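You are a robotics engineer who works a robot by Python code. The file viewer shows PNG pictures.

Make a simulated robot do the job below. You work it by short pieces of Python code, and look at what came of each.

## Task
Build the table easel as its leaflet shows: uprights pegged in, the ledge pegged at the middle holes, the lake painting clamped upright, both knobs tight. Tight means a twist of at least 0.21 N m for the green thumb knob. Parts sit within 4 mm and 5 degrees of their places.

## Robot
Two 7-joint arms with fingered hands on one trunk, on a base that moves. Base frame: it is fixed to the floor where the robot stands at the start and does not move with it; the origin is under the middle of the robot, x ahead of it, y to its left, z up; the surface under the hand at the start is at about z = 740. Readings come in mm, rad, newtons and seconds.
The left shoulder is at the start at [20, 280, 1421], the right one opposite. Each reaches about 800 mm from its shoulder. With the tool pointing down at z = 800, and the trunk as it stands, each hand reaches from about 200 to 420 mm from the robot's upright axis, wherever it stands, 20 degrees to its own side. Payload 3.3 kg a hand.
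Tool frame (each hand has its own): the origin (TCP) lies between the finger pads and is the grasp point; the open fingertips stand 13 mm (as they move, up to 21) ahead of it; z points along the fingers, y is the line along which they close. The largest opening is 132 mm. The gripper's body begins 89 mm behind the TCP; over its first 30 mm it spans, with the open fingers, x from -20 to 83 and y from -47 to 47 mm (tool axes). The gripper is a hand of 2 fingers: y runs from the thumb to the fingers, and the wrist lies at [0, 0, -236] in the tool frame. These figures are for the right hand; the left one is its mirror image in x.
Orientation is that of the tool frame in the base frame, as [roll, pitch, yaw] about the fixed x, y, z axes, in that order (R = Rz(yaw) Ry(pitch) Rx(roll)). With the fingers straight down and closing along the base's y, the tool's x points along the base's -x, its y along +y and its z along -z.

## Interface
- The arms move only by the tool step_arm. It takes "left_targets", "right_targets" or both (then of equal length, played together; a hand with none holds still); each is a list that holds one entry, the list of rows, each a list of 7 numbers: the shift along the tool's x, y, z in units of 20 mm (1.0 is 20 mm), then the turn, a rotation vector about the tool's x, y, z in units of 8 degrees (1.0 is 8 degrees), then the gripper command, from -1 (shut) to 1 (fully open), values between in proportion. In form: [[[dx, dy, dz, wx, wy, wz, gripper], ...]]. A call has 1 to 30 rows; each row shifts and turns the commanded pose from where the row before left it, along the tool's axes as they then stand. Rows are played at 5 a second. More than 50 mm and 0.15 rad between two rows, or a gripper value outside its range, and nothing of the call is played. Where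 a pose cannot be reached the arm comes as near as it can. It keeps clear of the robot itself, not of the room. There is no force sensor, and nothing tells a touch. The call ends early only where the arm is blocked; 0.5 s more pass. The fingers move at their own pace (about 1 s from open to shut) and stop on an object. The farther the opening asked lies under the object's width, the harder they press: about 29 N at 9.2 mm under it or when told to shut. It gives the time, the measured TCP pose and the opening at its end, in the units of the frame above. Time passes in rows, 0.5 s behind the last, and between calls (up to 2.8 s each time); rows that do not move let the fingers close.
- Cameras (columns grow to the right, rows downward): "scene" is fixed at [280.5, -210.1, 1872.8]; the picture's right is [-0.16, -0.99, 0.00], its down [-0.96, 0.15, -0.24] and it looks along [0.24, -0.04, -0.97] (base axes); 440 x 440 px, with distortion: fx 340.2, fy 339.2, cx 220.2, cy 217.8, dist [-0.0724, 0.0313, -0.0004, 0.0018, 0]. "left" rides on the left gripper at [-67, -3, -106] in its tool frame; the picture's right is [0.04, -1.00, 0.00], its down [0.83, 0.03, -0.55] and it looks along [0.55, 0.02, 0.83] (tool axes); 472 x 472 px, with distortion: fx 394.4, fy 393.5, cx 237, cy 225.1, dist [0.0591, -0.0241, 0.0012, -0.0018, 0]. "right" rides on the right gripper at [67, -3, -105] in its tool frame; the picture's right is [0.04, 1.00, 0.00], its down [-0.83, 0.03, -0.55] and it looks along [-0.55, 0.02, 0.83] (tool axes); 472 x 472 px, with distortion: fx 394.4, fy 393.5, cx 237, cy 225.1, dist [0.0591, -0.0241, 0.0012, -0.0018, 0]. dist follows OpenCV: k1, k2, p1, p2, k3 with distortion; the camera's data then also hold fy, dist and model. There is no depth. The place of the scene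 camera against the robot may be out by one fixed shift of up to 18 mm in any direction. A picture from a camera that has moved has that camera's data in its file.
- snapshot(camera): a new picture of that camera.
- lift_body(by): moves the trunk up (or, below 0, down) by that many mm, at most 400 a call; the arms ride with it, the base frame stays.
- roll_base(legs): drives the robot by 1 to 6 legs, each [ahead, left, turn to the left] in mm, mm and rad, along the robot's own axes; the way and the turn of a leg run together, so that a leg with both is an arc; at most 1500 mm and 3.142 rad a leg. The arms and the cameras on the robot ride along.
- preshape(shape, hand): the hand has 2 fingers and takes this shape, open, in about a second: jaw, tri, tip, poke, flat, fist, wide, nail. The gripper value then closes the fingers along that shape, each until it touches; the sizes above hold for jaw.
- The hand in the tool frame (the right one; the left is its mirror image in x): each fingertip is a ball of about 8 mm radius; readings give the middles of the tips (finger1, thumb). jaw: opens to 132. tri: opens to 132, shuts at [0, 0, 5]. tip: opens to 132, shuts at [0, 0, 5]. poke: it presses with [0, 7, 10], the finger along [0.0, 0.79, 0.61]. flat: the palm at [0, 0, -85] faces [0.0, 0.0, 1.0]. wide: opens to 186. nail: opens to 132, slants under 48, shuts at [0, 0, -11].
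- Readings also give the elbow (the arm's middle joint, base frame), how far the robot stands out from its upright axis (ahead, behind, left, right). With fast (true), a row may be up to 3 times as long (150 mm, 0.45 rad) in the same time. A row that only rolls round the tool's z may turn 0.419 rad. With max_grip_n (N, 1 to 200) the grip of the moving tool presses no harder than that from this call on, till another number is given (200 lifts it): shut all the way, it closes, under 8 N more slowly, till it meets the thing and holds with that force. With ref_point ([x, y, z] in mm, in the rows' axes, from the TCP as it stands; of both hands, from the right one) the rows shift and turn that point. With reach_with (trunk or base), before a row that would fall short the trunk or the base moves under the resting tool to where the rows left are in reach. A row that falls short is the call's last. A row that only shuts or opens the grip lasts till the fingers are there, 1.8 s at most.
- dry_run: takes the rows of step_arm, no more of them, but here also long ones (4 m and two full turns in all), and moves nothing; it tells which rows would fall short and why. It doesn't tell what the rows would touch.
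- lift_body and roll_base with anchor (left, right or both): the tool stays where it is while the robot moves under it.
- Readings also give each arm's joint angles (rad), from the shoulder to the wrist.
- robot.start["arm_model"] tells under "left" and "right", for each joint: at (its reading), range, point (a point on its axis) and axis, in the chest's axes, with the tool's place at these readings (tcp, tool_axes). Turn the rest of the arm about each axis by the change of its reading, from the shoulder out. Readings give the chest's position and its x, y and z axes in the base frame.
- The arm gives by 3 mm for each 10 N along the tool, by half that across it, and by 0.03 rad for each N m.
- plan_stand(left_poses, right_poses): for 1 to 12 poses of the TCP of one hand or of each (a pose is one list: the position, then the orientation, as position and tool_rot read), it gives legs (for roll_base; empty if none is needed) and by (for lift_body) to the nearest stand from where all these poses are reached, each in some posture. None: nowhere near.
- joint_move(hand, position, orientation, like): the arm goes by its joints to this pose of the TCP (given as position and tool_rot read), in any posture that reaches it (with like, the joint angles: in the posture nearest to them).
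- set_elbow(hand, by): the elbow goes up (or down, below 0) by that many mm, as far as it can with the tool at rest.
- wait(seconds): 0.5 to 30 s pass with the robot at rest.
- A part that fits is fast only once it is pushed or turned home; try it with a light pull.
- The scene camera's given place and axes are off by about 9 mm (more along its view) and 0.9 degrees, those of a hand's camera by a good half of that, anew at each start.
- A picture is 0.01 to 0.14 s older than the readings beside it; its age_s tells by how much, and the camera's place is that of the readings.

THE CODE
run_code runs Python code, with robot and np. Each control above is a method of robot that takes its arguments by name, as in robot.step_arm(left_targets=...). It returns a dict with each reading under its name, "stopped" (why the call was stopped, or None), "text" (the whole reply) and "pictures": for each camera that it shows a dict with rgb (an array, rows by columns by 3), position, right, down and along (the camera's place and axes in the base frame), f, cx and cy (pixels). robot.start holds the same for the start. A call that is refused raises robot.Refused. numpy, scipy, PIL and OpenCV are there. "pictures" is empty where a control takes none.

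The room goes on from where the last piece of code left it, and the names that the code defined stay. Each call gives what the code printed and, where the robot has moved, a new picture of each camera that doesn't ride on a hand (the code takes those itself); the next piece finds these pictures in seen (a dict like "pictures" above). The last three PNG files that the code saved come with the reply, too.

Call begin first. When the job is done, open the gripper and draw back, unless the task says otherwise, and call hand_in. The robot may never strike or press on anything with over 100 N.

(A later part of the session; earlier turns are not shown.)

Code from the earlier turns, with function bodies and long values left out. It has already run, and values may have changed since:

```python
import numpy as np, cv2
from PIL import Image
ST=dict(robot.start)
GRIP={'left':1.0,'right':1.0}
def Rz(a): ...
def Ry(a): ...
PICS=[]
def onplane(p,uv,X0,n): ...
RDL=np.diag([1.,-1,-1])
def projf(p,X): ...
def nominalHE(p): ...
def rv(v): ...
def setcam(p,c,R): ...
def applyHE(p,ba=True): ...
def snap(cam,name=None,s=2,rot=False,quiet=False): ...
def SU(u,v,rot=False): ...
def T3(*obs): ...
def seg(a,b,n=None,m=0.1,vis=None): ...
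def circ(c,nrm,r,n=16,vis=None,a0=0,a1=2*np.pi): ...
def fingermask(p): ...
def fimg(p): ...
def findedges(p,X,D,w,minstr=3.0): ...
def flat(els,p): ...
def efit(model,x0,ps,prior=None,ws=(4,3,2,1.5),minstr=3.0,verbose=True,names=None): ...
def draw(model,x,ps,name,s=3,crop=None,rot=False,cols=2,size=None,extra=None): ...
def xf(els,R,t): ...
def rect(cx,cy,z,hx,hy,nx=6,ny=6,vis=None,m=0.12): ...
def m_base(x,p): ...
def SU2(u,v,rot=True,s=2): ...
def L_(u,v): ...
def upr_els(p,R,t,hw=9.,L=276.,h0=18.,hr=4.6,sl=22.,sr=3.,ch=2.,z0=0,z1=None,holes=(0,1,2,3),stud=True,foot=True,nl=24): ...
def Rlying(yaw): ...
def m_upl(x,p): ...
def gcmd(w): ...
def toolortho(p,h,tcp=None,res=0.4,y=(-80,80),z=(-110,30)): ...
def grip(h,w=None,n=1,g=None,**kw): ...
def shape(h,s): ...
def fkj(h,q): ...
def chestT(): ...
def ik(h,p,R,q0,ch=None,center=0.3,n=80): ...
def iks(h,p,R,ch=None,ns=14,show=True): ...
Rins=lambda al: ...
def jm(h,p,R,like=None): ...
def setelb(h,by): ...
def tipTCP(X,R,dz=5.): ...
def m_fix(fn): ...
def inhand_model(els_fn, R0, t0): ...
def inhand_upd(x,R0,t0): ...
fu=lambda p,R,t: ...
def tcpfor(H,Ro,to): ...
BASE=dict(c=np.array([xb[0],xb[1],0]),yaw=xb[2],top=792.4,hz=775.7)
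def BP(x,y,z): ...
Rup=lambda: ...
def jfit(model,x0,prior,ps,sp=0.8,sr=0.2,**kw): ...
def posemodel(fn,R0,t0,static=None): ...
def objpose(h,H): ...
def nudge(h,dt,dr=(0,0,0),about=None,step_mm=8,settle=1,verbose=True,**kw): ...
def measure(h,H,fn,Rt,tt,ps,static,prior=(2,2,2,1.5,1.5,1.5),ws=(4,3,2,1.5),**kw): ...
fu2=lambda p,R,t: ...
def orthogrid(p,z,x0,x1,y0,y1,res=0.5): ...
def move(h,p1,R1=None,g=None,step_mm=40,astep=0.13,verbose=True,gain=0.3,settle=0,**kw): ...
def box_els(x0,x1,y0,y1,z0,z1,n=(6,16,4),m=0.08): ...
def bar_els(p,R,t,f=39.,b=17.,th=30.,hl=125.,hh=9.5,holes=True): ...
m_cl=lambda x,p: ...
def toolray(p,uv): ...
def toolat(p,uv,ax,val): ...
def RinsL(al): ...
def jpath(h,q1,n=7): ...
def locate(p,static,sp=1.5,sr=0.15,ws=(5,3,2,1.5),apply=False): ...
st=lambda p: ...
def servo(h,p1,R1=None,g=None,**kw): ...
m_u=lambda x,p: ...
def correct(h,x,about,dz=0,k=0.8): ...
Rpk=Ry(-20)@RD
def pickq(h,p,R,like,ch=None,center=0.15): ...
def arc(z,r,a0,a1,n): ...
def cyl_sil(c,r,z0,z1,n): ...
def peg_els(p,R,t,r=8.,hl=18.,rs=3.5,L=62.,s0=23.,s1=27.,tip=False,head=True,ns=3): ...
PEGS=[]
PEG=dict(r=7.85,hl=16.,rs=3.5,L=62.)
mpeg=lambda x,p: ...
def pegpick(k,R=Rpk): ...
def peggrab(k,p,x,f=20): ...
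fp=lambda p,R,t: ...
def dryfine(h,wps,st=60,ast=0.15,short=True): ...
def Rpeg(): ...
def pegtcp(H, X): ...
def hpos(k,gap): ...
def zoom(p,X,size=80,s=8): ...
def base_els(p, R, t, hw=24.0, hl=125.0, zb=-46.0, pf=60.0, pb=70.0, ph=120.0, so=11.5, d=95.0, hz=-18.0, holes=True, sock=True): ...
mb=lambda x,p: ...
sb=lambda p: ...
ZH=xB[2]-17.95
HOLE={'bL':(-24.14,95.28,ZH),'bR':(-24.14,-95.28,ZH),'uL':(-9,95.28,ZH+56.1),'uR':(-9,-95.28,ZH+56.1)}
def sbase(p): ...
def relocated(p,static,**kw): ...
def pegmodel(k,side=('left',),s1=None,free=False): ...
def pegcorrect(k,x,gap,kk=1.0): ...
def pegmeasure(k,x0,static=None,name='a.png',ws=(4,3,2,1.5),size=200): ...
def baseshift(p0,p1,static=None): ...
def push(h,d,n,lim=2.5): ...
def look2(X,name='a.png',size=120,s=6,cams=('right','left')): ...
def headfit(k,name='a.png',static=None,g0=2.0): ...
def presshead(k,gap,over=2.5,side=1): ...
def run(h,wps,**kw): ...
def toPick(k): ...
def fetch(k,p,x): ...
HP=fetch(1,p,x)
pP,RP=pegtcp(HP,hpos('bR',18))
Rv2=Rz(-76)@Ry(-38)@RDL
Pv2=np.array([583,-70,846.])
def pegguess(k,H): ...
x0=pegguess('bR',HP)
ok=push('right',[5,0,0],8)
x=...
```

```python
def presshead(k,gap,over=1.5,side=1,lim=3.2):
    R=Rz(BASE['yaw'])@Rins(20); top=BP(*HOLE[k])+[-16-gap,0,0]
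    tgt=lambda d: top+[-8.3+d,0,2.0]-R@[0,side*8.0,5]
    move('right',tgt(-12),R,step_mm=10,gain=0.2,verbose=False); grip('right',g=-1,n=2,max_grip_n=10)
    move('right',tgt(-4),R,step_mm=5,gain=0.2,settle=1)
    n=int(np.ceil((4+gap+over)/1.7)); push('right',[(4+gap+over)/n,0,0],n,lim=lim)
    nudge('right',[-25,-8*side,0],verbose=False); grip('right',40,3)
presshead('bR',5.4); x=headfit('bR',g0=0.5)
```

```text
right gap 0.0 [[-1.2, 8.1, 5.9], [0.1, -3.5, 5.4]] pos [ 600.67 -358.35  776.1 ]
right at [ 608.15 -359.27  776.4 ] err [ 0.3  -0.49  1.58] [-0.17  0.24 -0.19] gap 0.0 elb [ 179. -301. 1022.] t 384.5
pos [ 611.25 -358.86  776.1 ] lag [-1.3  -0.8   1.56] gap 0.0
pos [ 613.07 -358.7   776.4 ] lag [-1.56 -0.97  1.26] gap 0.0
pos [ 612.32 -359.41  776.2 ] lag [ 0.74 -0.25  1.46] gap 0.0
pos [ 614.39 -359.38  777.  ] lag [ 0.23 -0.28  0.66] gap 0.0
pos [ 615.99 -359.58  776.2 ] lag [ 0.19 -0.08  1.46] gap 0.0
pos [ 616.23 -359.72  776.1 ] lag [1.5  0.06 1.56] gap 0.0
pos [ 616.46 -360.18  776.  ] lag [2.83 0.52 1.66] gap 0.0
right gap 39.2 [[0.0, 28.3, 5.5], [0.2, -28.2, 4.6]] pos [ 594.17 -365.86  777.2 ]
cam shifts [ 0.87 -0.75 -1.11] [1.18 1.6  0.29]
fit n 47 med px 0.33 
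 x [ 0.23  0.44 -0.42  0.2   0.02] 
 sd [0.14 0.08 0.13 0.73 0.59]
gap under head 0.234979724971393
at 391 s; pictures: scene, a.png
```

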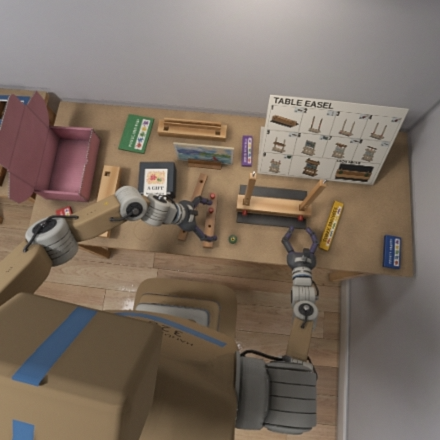

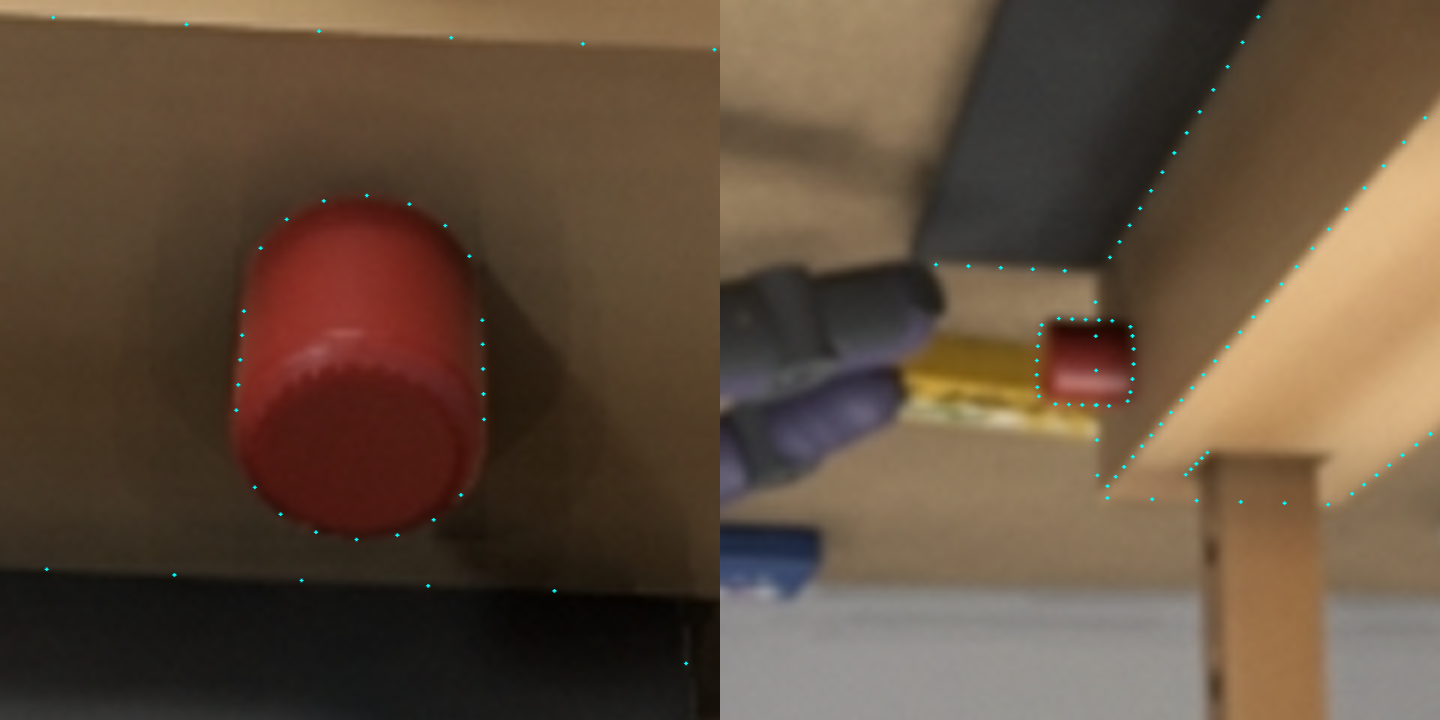

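```python
grip('right',90,3)
run('right',[([575,-367,845],Rins(15))],settle=1); u1=snap('right'); l1=snap('left')
run('left',[([570,10,880],Rv2)],settle=1); l2=snap('left')
run('right',[([575,-177,845],Rins(15))],settle=1); u2=snap('right')
run('right',[([520,-272,960],Rins(0))],settle=1); u3=snap('right')
UZ0=ZH-18
def stand_els(p,sy,x=(0,0,0,0,0),holes=(1,2,3),hr=5.3,z0=40,z1=None,stud=False,nl=30):
    R=rv(np.radians([x[2],x[3],0]))@Rup(); c=BP(x[0],sy*95.28+x[1],ZH+x[4]); t=c-R[:,2]*18
    return upr_els(p,R,t,hw=9,L=281,h0=18,hr=hr,z0=z0,z1=z1,holes=holes,stud=stud,foot=False,nl=nl)
mst=lambda x,p: sbase(p)+stand_els(p,1,np.r_[x[:4],0],holes=())+stand_els(p,-1,np.r_[x[4:8],0],holes=())
xs,m,xa=jfit(mst,np.zeros(8),[.3,.3,1,1]*2,[u1,u2,u3,l1,l2])
mh=lambda x,p: m(xa,p)
Image.fromarray(np.hstack([zoom(u1,BP(*HOLE['uR']),150,5),zoom(u2,BP(*HOLE['uL']),150,5)])).save('b.png')
draw(m,xa,[u3,l2],'a.png',s=2)
```

```text
right gap 89.8 [[0.1, 52.9, 5.5], [0.4, -53.2, 5.3]] pos [ 594.17 -365.86  777.2 ]
right at [ 577.44 -364.8   842.8 ] err [-2.44 -2.2   2.2 ] [ 0.31 -0.17 -0.08] gap 89.8 elb [ 115. -303. 1036.] t 393.3
[-0.356, 0.201, 0.26, 1.489, -0.244, 0.176, 1.745]
pic 137 right [ 488.06 -363.97  932.  ]
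pic 138 left [559.72  42.5  892.7 ]
left at [571.52  10.75 880.1 ] err [-1.52 -0.75 -0.1 ] [-0.07  0.01  0.05] gap 96.0 elb [ 421.  368. 1131.] t 394.5
[0.888, 0.253, -1.258, 1.395, -0.864, -0.351, -0.653]
pic 139 left [548.01 123.   927.91]
right at [ 574.79 -176.63  846.1 ] err [ 0.21 -0.37 -1.1 ] [-0.08 -0.17 -0.1 ] gap 89.9 elb [ 106. -190. 1032.] t 396.9
[-0.396, -0.169, -0.031, 1.592, 0.005, 0.117, 1.401]
pic 140 right [ 485.41 -176.44  935.31]
right at [ 519.56 -273.35  960.9 ] err [ 0.44  1.35 -0.9 ] [ 0.13 -0.24 -0.27] gap 89.9 elb [  31. -246. 1064.] t 398.3
[-0.667, 0.014, 0.14, 1.955, -0.108, 0.29, 1.635]
pic 141 right [ 410.22 -273.25 1024.07]
x [-0.12  0.04  0.01  0.16 -0.29 -0.04  0.13  0.18] 
cams [[ 0.11  1.13 -0.32 -0.07 -0.03 -0.13]
 [-1.28 -0.55 -0.46  0.07  0.03 -0.  ]
 [-0.4   0.41  0.67 -0.03  0.04 -0.02]
 [-1.12 -1.72 -0.23  0.16 -0.09  0.12]
 [ 0.09 -1.46  0.11  0.22 -0.11  0.23]]
at 398 s; pictures: scene, b.png, a.png
```

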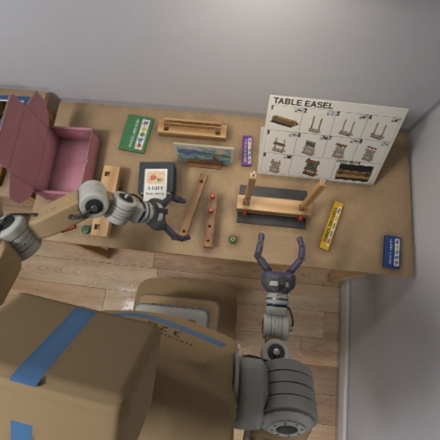

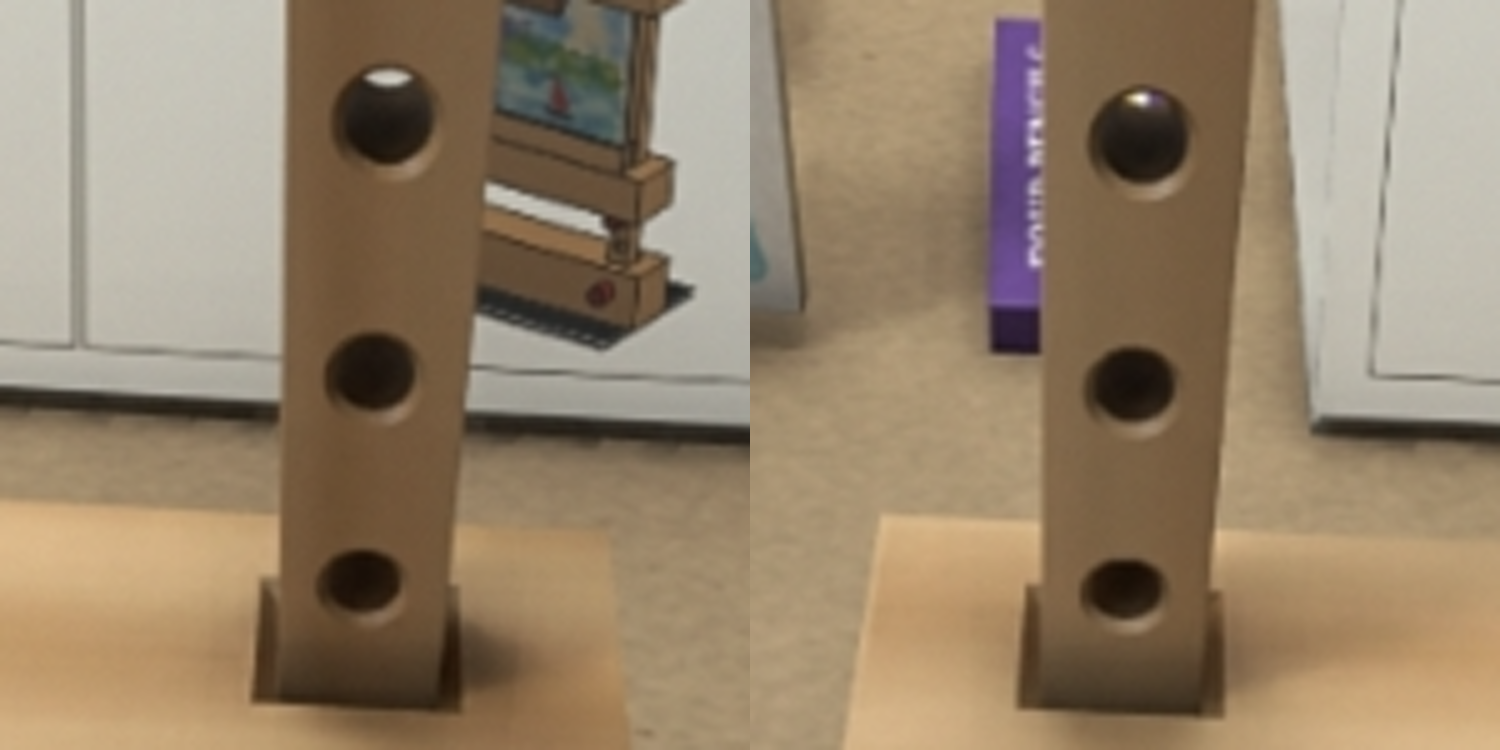

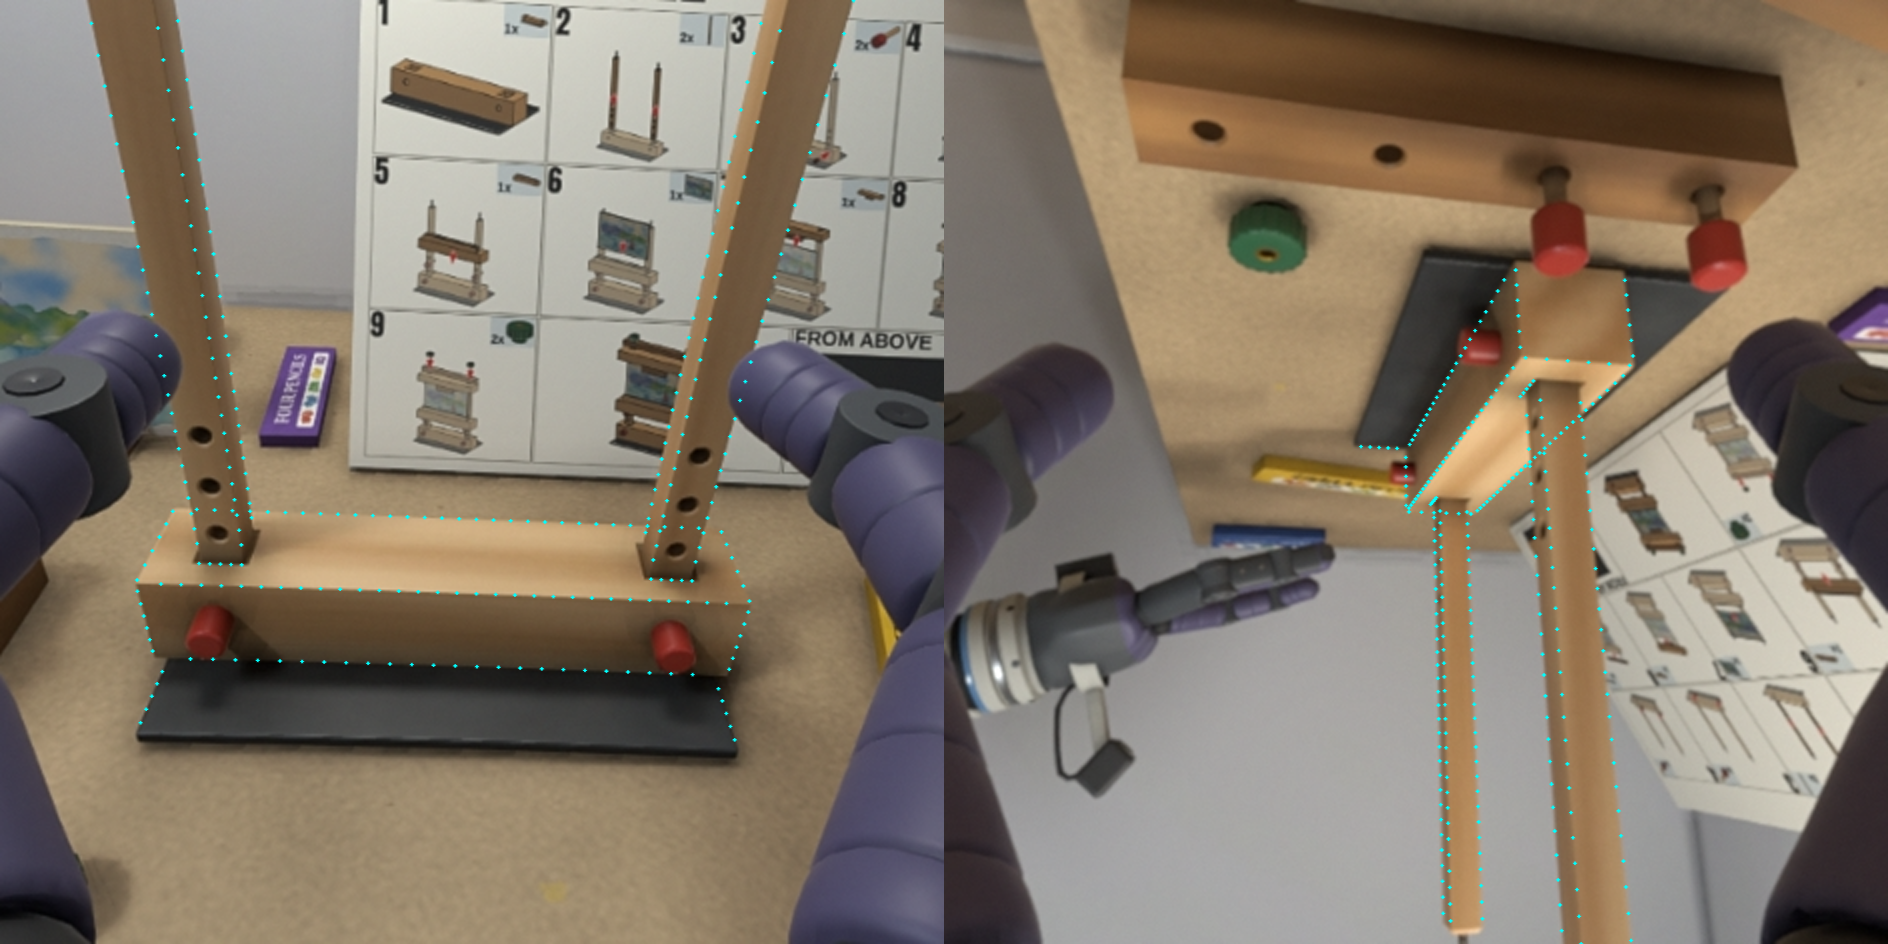

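```python
def sframe(p): return sbase(p)+stand_els(p,1,np.r_[xs[:4],0],holes=())+stand_els(p,-1,np.r_[xs[4:8],0],holes=())
for p,k,uvc in [(u1,'uR',(373,380)),(u2,'uL',(383,391))]:
    c=np.clip(projf(p,BP(*HOLE[k]))[0],75,397).astype(int); q_=relocated(p,sframe)
    print(onplane(q_,c-75+(np.array(uvc)+.5)/5-.5,BP(*HOLE[k]),np.array([1.,0,0]))-BP(*HOLE[k]))
GRIP['right']=gcmd(40)
run('right',[([550,-240,860],Rins(20))])
toPick(2); p,x=pegpick(2); draw(mpeg,PEGS[2],[p],'a.png',s=2,cols=1,rot=True)
```

```text
[ 0.   -0.05 -0.13]
[0.   0.06 0.2 ]
right at [ 550.64 -240.63  856.4 ] err [-0.64  0.63  3.6 ] [-0.01  0.53  0.24] gap 42.2 elb [  76. -227. 1041.] t 399.3
[-0.499, -0.038, 0.045, 1.787, -0.047, -0.049, 1.543]
left at [549.78 132.54 929.9 ] err [ 0.22 -2.54  0.1 ] [0.29 0.17 0.12] gap 96.0 elb [ 391.  477. 1160.] t 401.2
[0.881, 0.646, -1.131, 1.854, -1.04, -0.339, -0.429]
right at [ 542.29 -215.32  877.8 ] err [-2.29  0.32  0.2 ] [ 0.19 -0.   -0.31] gap 39.0 elb [ 212. -209. 1020.] t 409.7
[-0.026, -0.12, 0.161, 2.039, -0.646, -1.656, -1.127]
None [0.089, 0.293, -0.572, 2.016, 0.984, -1.677, -1.927] [ 241. -308. 1029.] (array([-1.64,  0.73,  0.04]), array([ 0.08,  0.17, -0.18]))
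right at [628.37 -61.94 863.8 ] err [-0.59 -0.11 -0.67] [ 0.19 -0.29 -0.14] gap 39.0 elb [ 324. -189. 1054.] t 413.8
[0.408, -0.108, -0.707, 1.41, 0.754, -1.504, -1.613]
right at [628.5  -62.42 842.3 ] err [-0.72  0.37 -0.67] [ 0.09 -0.12 -0.01] gap 33.0 elb [ 316. -184. 1047.] t 415.1
right at [627.4 -62.2 814.6] err [0.37 0.14 1.03] [ 0.09 -0.12 -0.01] gap 33.7 elb [ 309. -185. 1046.] t 416.2
pic 142 right [531.16 -62.56 896.35]
fit n 24 med px 0.11 
 x [629.7  -62.58] 
 sd [0.06 0.04]
at 416 s; pictures: scene, a.png
```

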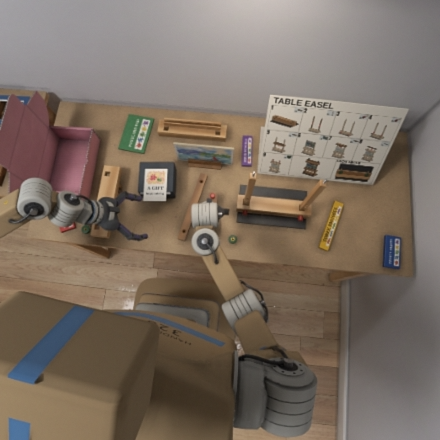

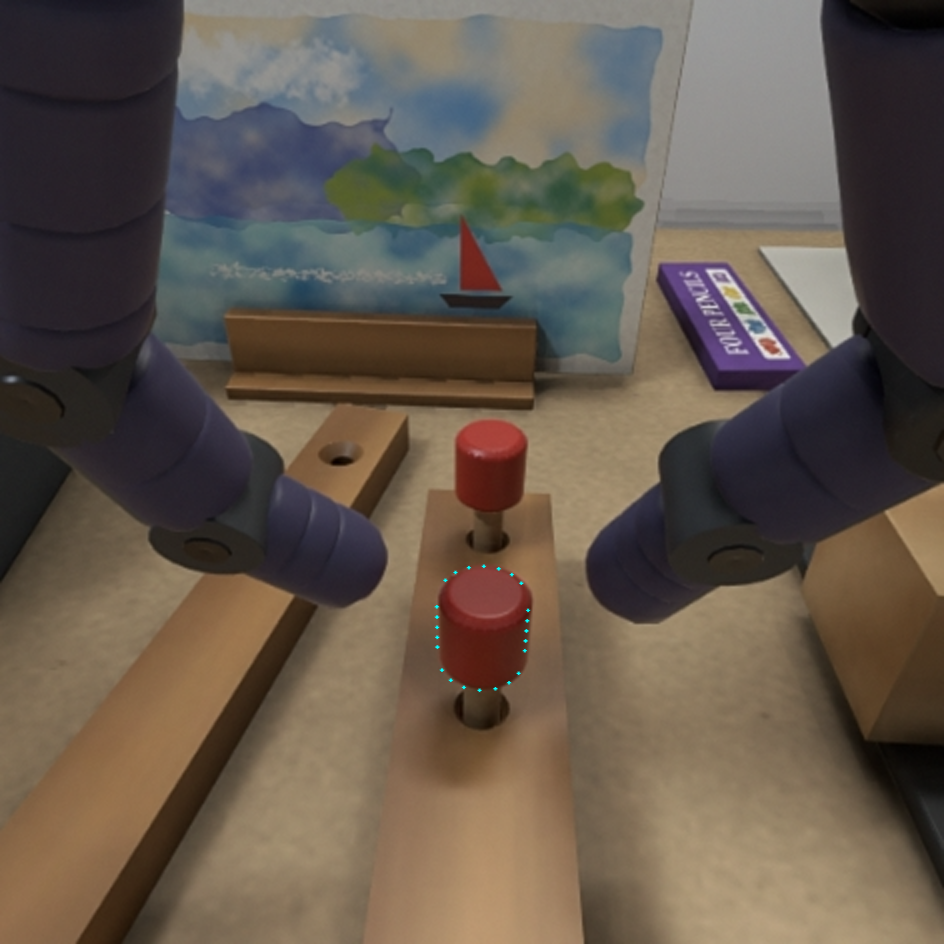

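```python
HP=fetch(2,p,x)
pP,RP=pegtcp(HP,hpos('uR',18)); print(pP); print(dryfine('right',[(pP+[-15,0,5],RP),(pP,RP),(pP+[64,0,0],RP)],st=20))
move('right',pP+[-15,0,5],RP,step_mm=30,gain=0.4); servo('right',pP,RP,step_mm=15)
Pv3=np.array([590,-70,865.])
run('left',[(Pv3+[0,30,10],Rv2),(Pv3,Rv2)],step_mm=30,settle=1)
x0=pegguess('uR',HP); print(x0); x=pegmeasure('uR',x0,sframe,ws=(5,3,2,1.5))
```

```text
d [  0.52  -0.87 -12.87]
right gap 13.7 [[-0.1, 12.7, 4.7], [0.3, -12.9, 3.7]] pos [627.48 -62.49 801.4 ]
pic 143 right [530.99 -62.76 882.86]
right at [628.39 -63.59 845.3 ] err [-0.2   0.62  2.15] [0.06 0.09 0.05] gap 13.6 elb [ 317. -200. 1047.] t 420.8
pic 144 right [531.9  -63.86 926.76]
fit n 28 med px 0.21 
 x [ 0.24 -0.25 -0.49  0.46 -0.36 -0.18] 
 sd [0.23 0.08 0.39 0.69 0.91 1.88]
right at [ 538.59 -215.78  874.5 ] err [1.41 0.78 3.5 ] [-0.41 -0.23  0.15] gap 13.7 elb [ 212. -277. 1018.] t 424.1
[-0.028, 0.159, -0.309, 2.051, 0.476, -1.646, -1.696]
None [0.176, 0.354, -0.73, 1.986, 1.304, -1.712, -2.077] [ 260. -324. 1039.] (array([1.06, 0.67, 2.85]), array([-0.29,  0.07,  0.17]))
right at [ 560.13 -228.81  834.5 ] err [-0.13 -1.19  0.5 ] [-0.27 -0.04 -0.18] gap 13.6 elb [  90. -225. 1035.] t 434.4
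[-0.44, -0.058, 0.035, 1.669, -0.042, 0.0, 1.52]
[ 586.08 -367.6   831.65]
[7, 8, 12] every row is in reach
right at [ 571.43 -367.11  836.3 ] err [-0.36 -0.49  0.35] [-0.27  0.23  0.1 ] gap 13.6 elb [ 115. -310. 1035.] t 436.3
right at [ 586.34 -366.38  832.5 ] err [-0.27 -1.23 -0.85] [ 0.15  0.23 -0.02] gap 13.6 elb [ 128. -308. 1033.] t 437.7
left at [589.45 -68.5  866.  ] err [ 0.55 -1.5  -1.  ] [-0.26  0.06 -0.08] gap 96.0 elb [ 426.  277. 1145.] t 441.4
[0.942, -0.061, -1.314, 0.967, -0.775, -0.29, -0.747]
[-17.97   0.99   0.59   0.06   0.08]
cam shifts [ 0.41 -1.29 -0.23] [ 0.81 -0.01  0.11] arm err [ 0.03 -0.71 -0.48]
fit n 59 med px 0.33 
 x [-19.33  -0.27  -1.19   4.13   0.05] 
 sd [0.23 0.07 0.25 0.46 0.15]
at 441 s; pictures: scene, b.png, a.png
```

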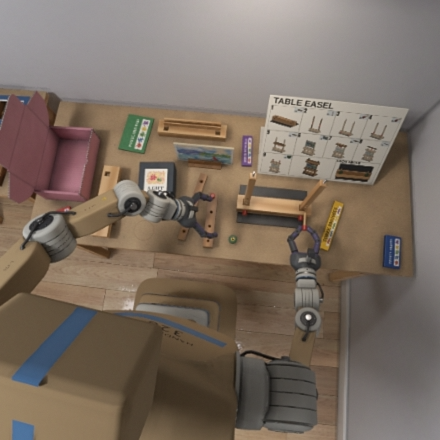

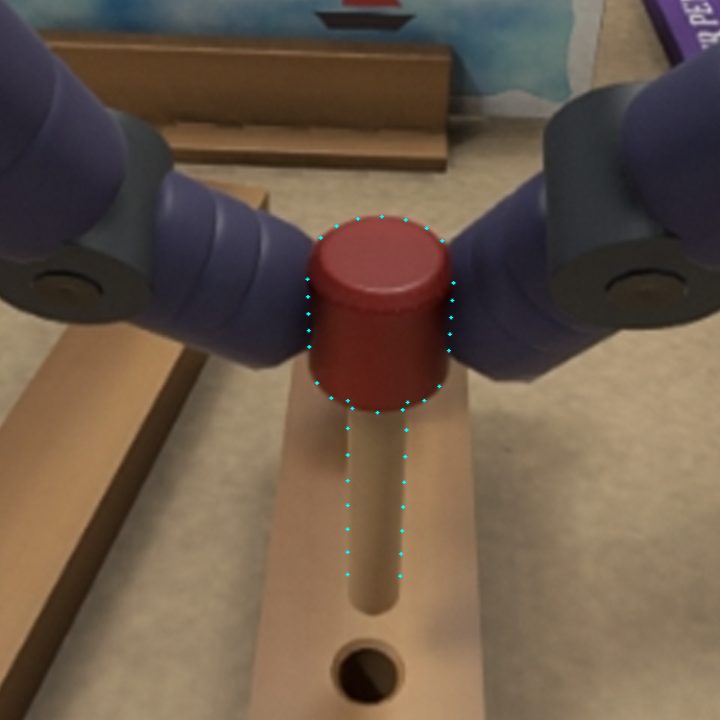

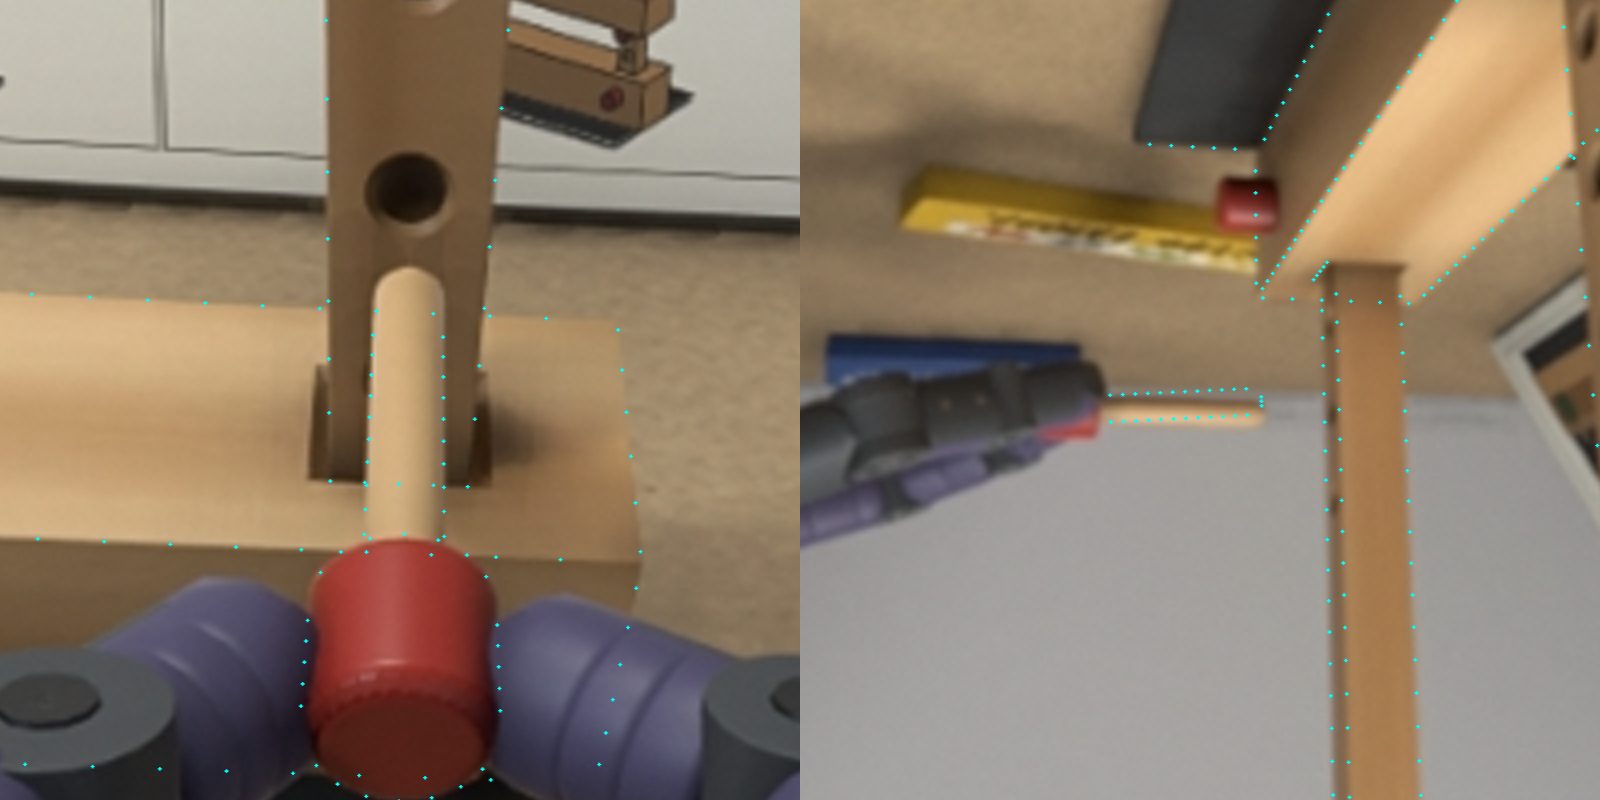

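```python
def escore(m,x,ps):
    s=[]
    for p in ps:
        X,D,V=flat(m(x,p),p); q_,nr,ok,b=findedges(p,X,D,1.0); d=np.abs(((q_-projf(p,X))*nr).sum(1)); s.append(np.mean((np.sqrt(b)*np.exp(-0.5*(d/0.6)**2)*ok)[V]))
    return float(np.sum(s))
def pegmeasure(k,x0,static=None,name='a.png',size=200,pics=None):
    static=static or sbase
    pa,pb=pics or (snap('right',quiet=True),snap('left',quiet=True)); qa=relocated(pa,static); qb=relocated(pb,static)
    print('cam shifts',qa['position']-pa['position'],qb['position']-pb['position'])
    m=pegmodel(k); res=[]
    for dz,ty in [(0,0),(1.5,-1),(-1.5,1),(3,-3),(-3,3),(1.5,0),(-1.5,0)]:
        x=efit(m,np.array(x0,float)+[0,0,dz,ty,0],[qa,qb],prior=[2,2,2,2,2],ws=(3,2,1.5),verbose=False); res.append((escore(m,x,[qa,qb]),x))
    res.sort(key=lambda r:-r[0]); x=res[0][1]
    for s,xx in res[:3]: print('%.2f'%s,xx)
    draw(lambda x,p:m(x,p)+static(p),x,[qa,qb],name,s=4,cols=2,crop=BP(*HOLE[k])+[-35,0,0],size=size); return x
x=pegmeasure('uR',[-18.5,0,0.5,0,0],sframe,pics=(PICS[-2],PICS[-1]))
```

```text
cam shifts [ 0.41 -1.29 -0.23] [ 0.81 -0.01  0.11]
6.91 [-18.56  -0.23   2.13  -0.6    0.11]
6.91 [-18.58  -0.23   2.09  -0.52   0.1 ]
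6.90 [-18.57  -0.21   2.08  -0.5    0.17]
at 441 s; pictures: a.png
```

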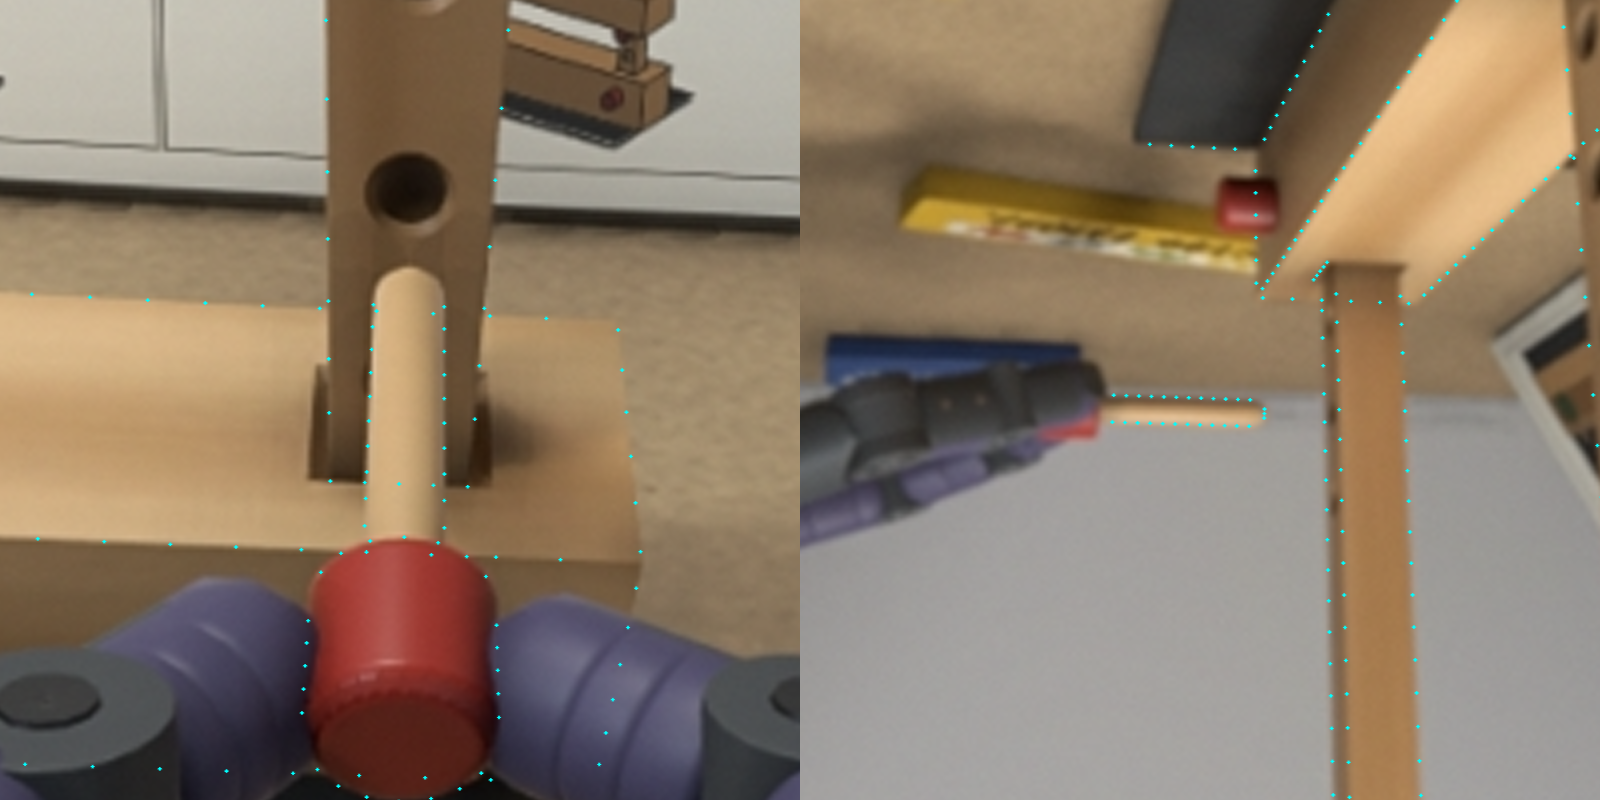

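```python
pegcorrect('uR',x,4); x=pegmeasure('uR',[-4,0,0,0,0],sframe)
```

```text
cam shifts [ 0.29 -1.37 -0.83] [ 0.73 -0.02  0.14]
6.48 [-4.41 -0.11  0.17  0.24  0.13]
6.33 [-3.91 -0.13  0.18  0.2   0.07]
6.27 [-3.59 -0.1   0.32 -0.41  0.14]
at 442 s; pictures: scene, a.png
```

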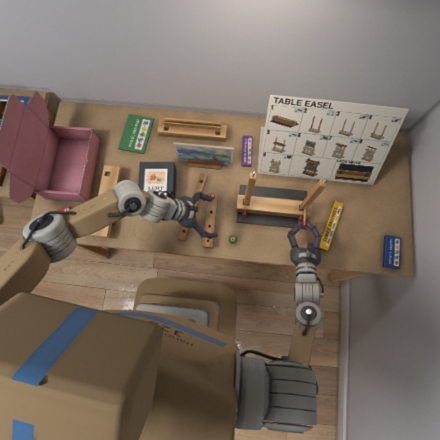

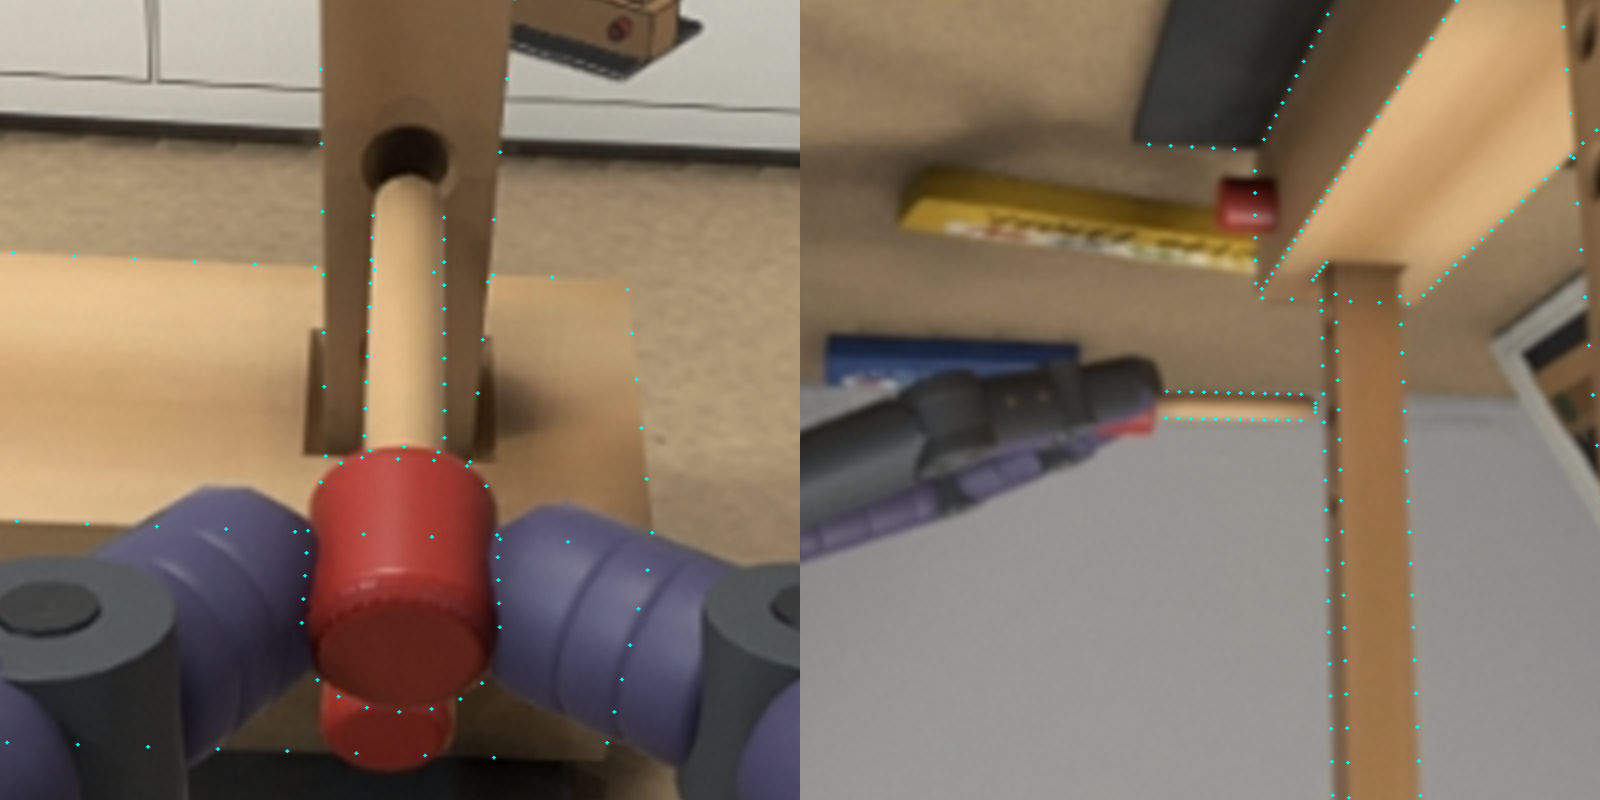

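```python
pegcorrect('uR',x,1,0.5)
ok=push('right',[5.3,0,0],8); print(ok)
if ok:
    grip('right',34,4); nudge('right',[-24,0,0]); x=headfit('uR',static=sframe,g0=3,name='b.png')
    presshead('uR',x[0],over=1.0,lim=2.5); x=headfit('uR',static=sframe,g0=0.5)
else: look2(BP(*HOLE['uR'])+[-15,0,0])
```

```text
pos [ 610.59 -367.31  830.6 ] lag [-1.19  0.42 -0.51] gap 13.6
pos [ 614.52 -367.31  830.6 ] lag [ 0.18  0.41 -0.51] gap 13.6
pos [ 619.49 -367.34  830.6 ] lag [ 0.51  0.44 -0.51] gap 13.6
pos [ 624.63 -367.22  830.7 ] lag [ 0.67  0.33 -0.61] gap 13.6
pos [ 631.43 -367.91  831.3 ] lag [-0.83  1.01 -1.21] gap 13.6
pos [ 636.14 -366.56  830.5 ] lag [-0.24 -0.34 -0.41] gap 13.6
pos [ 641.78 -367.55  831.  ] lag [-0.58  0.66 -0.91] gap 13.6
pos [ 647.03 -367.82  829.6 ] lag [-0.53  0.93  0.49] gap 13.6
True
right gap 34.6 [[-0.5, 25.5, 5.3], [0.4, -26.8, 4.6]] pos [ 646.93 -367.85  829.6 ]
right at [ 622.47 -368.83  830.6 ] err [ 0.03  1.93 -0.51] [ 0.1   0.03 -0.25] gap 34.5 elb [ 163. -316. 1031.] t 452.8
cam shifts [ 1.27 -0.17  0.68] [ 0.6  -0.16  0.27]
fit n 47 med px 0.33 
 x [ 1.59 -0.04 -0.3  -0.37  0.61] 
 sd [0.13 0.08 0.13 0.79 0.53]
gap under head 1.5913225549680066
right gap 0.0 [[-0.1, 7.4, 4.4], [0.3, -3.6, 3.4]] pos [ 619.68 -359.84  834.9 ]
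right at [ 625.51 -362.34  835.9 ] err [ 1.89  2.61 -1.82] [ 0.07 -0.1  -0.17] gap 0.0 elb [ 160. -311. 1028.] t 456.1
pos [ 629.69 -361.34  834.5 ] lag [-1.02  1.08 -0.06] gap 0.0
pos [ 630.42 -359.8   834.9 ] lag [-0.11 -0.45 -0.46] gap 0.0
pos [ 632.66 -360.45  834.6 ] lag [-0.7   0.2  -0.16] gap 0.0
pos [ 633.06 -360.76  834.6 ] lag [ 0.56  0.51 -0.16] gap 0.0
right gap 40.4 [[0.0, 27.7, 4.5], [0.0, -27.8, 4.8]] pos [ 609.06 -367.82  834.9 ]
cam shifts [ 0.2  -1.11  0.33] [ 0.68 -0.02  0.12]
fit n 48 med px 0.30 
 x [-0.19  0.08 -0.39  0.03  0.16] 
 sd [0.12 0.1  0.13 0.76 0.6 ]
gap under head -0.1927867237581955
at 461 s; pictures: scene, b.png, a.png
```

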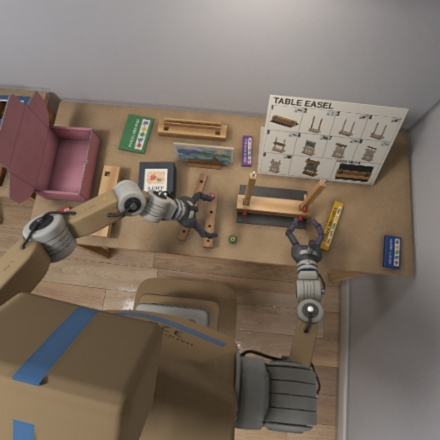

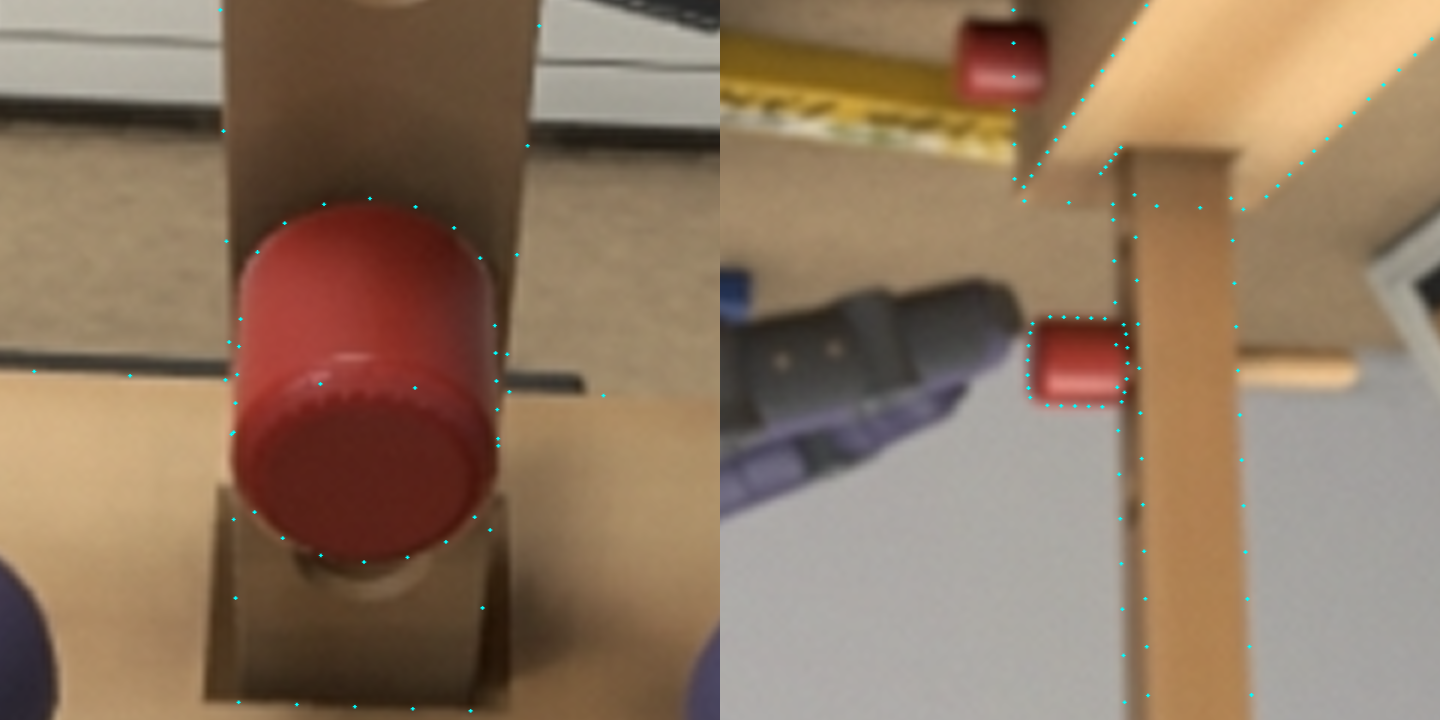

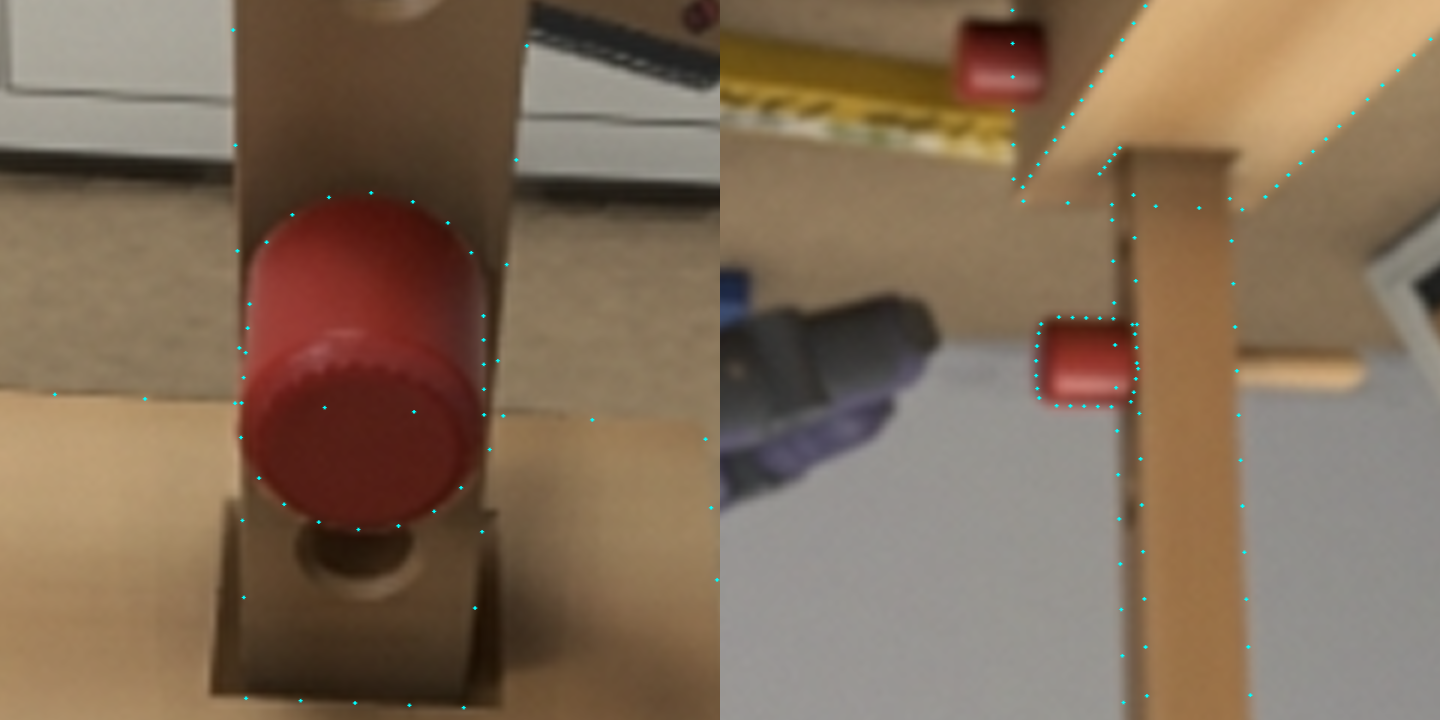

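```python
run('right',[([565,-367,840],Rins(20))])
toPick(3); print(dryfine('right',[(tipTCP(PEGS[3]+[0,0,-7],Rpk),Rpk)],st=15))
p,x=pegpick(3); draw(mpeg,PEGS[3],[p],'a.png',s=2,cols=1,rot=True)
```

```text
right at [ 563.83 -367.67  839.2 ] err [1.17 0.67 0.8 ] [ 0.03 -0.1  -0.28] gap 40.4 elb [ 104. -314. 1039.] t 461.9
[-0.407, 0.229, 0.25, 1.585, -0.234, 0.049, 1.799]
left at [550.41 131.36 930.3 ] err [-0.41 -1.36 -0.3 ] [ 0.07  0.1  -0.28] gap 96.0 elb [ 393.  471. 1159.] t 463.5
[0.878, 0.634, -1.115, 1.848, -1.058, -0.351, -0.422]
right at [ 539.66 -215.91  877.3 ] err [0.34 0.91 0.7 ] [-0.19  0.17 -0.17] gap 40.4 elb [ 206. -207. 1020.] t 473.8
[-0.03, -0.127, 0.169, 2.042, -0.649, -1.653, -1.129]
None [0.094, 0.298, -0.588, 2.019, 1.019, -1.679, -1.941] [ 242. -311. 1030.] (array([-1.16,  0.06,  1.09]), array([-0.19,  0.12,  0.03]))
right at [677.82 -59.63 862.4 ] err [ 0.26 -2.3   0.81] [ 0.03 -0.06  0.03] gap 40.4 elb [ 358. -185. 1074.] t 479.0
[0.522, -0.136, -0.534, 1.21, 0.227, -1.415, -1.246]
[5] every row is in reach
right at [677.2  -61.97 843.1 ] err [ 0.89  0.04 -1.39] [0.25 0.11 0.16] gap 32.0 elb [ 355. -183. 1069.] t 480.7
right at [678.59 -64.91 813.6 ] err [-0.51  2.98  2.11] [-0.14 -0.    0.19] gap 32.0 elb [ 351. -185. 1073.] t 481.7
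pic 153 right [582.19 -65.25 895.16]
fit n 24 med px 0.20 
 x [679.39 -63.94] 
 sd [0.07 0.04]
at 482 s; pictures: scene, a.png
```

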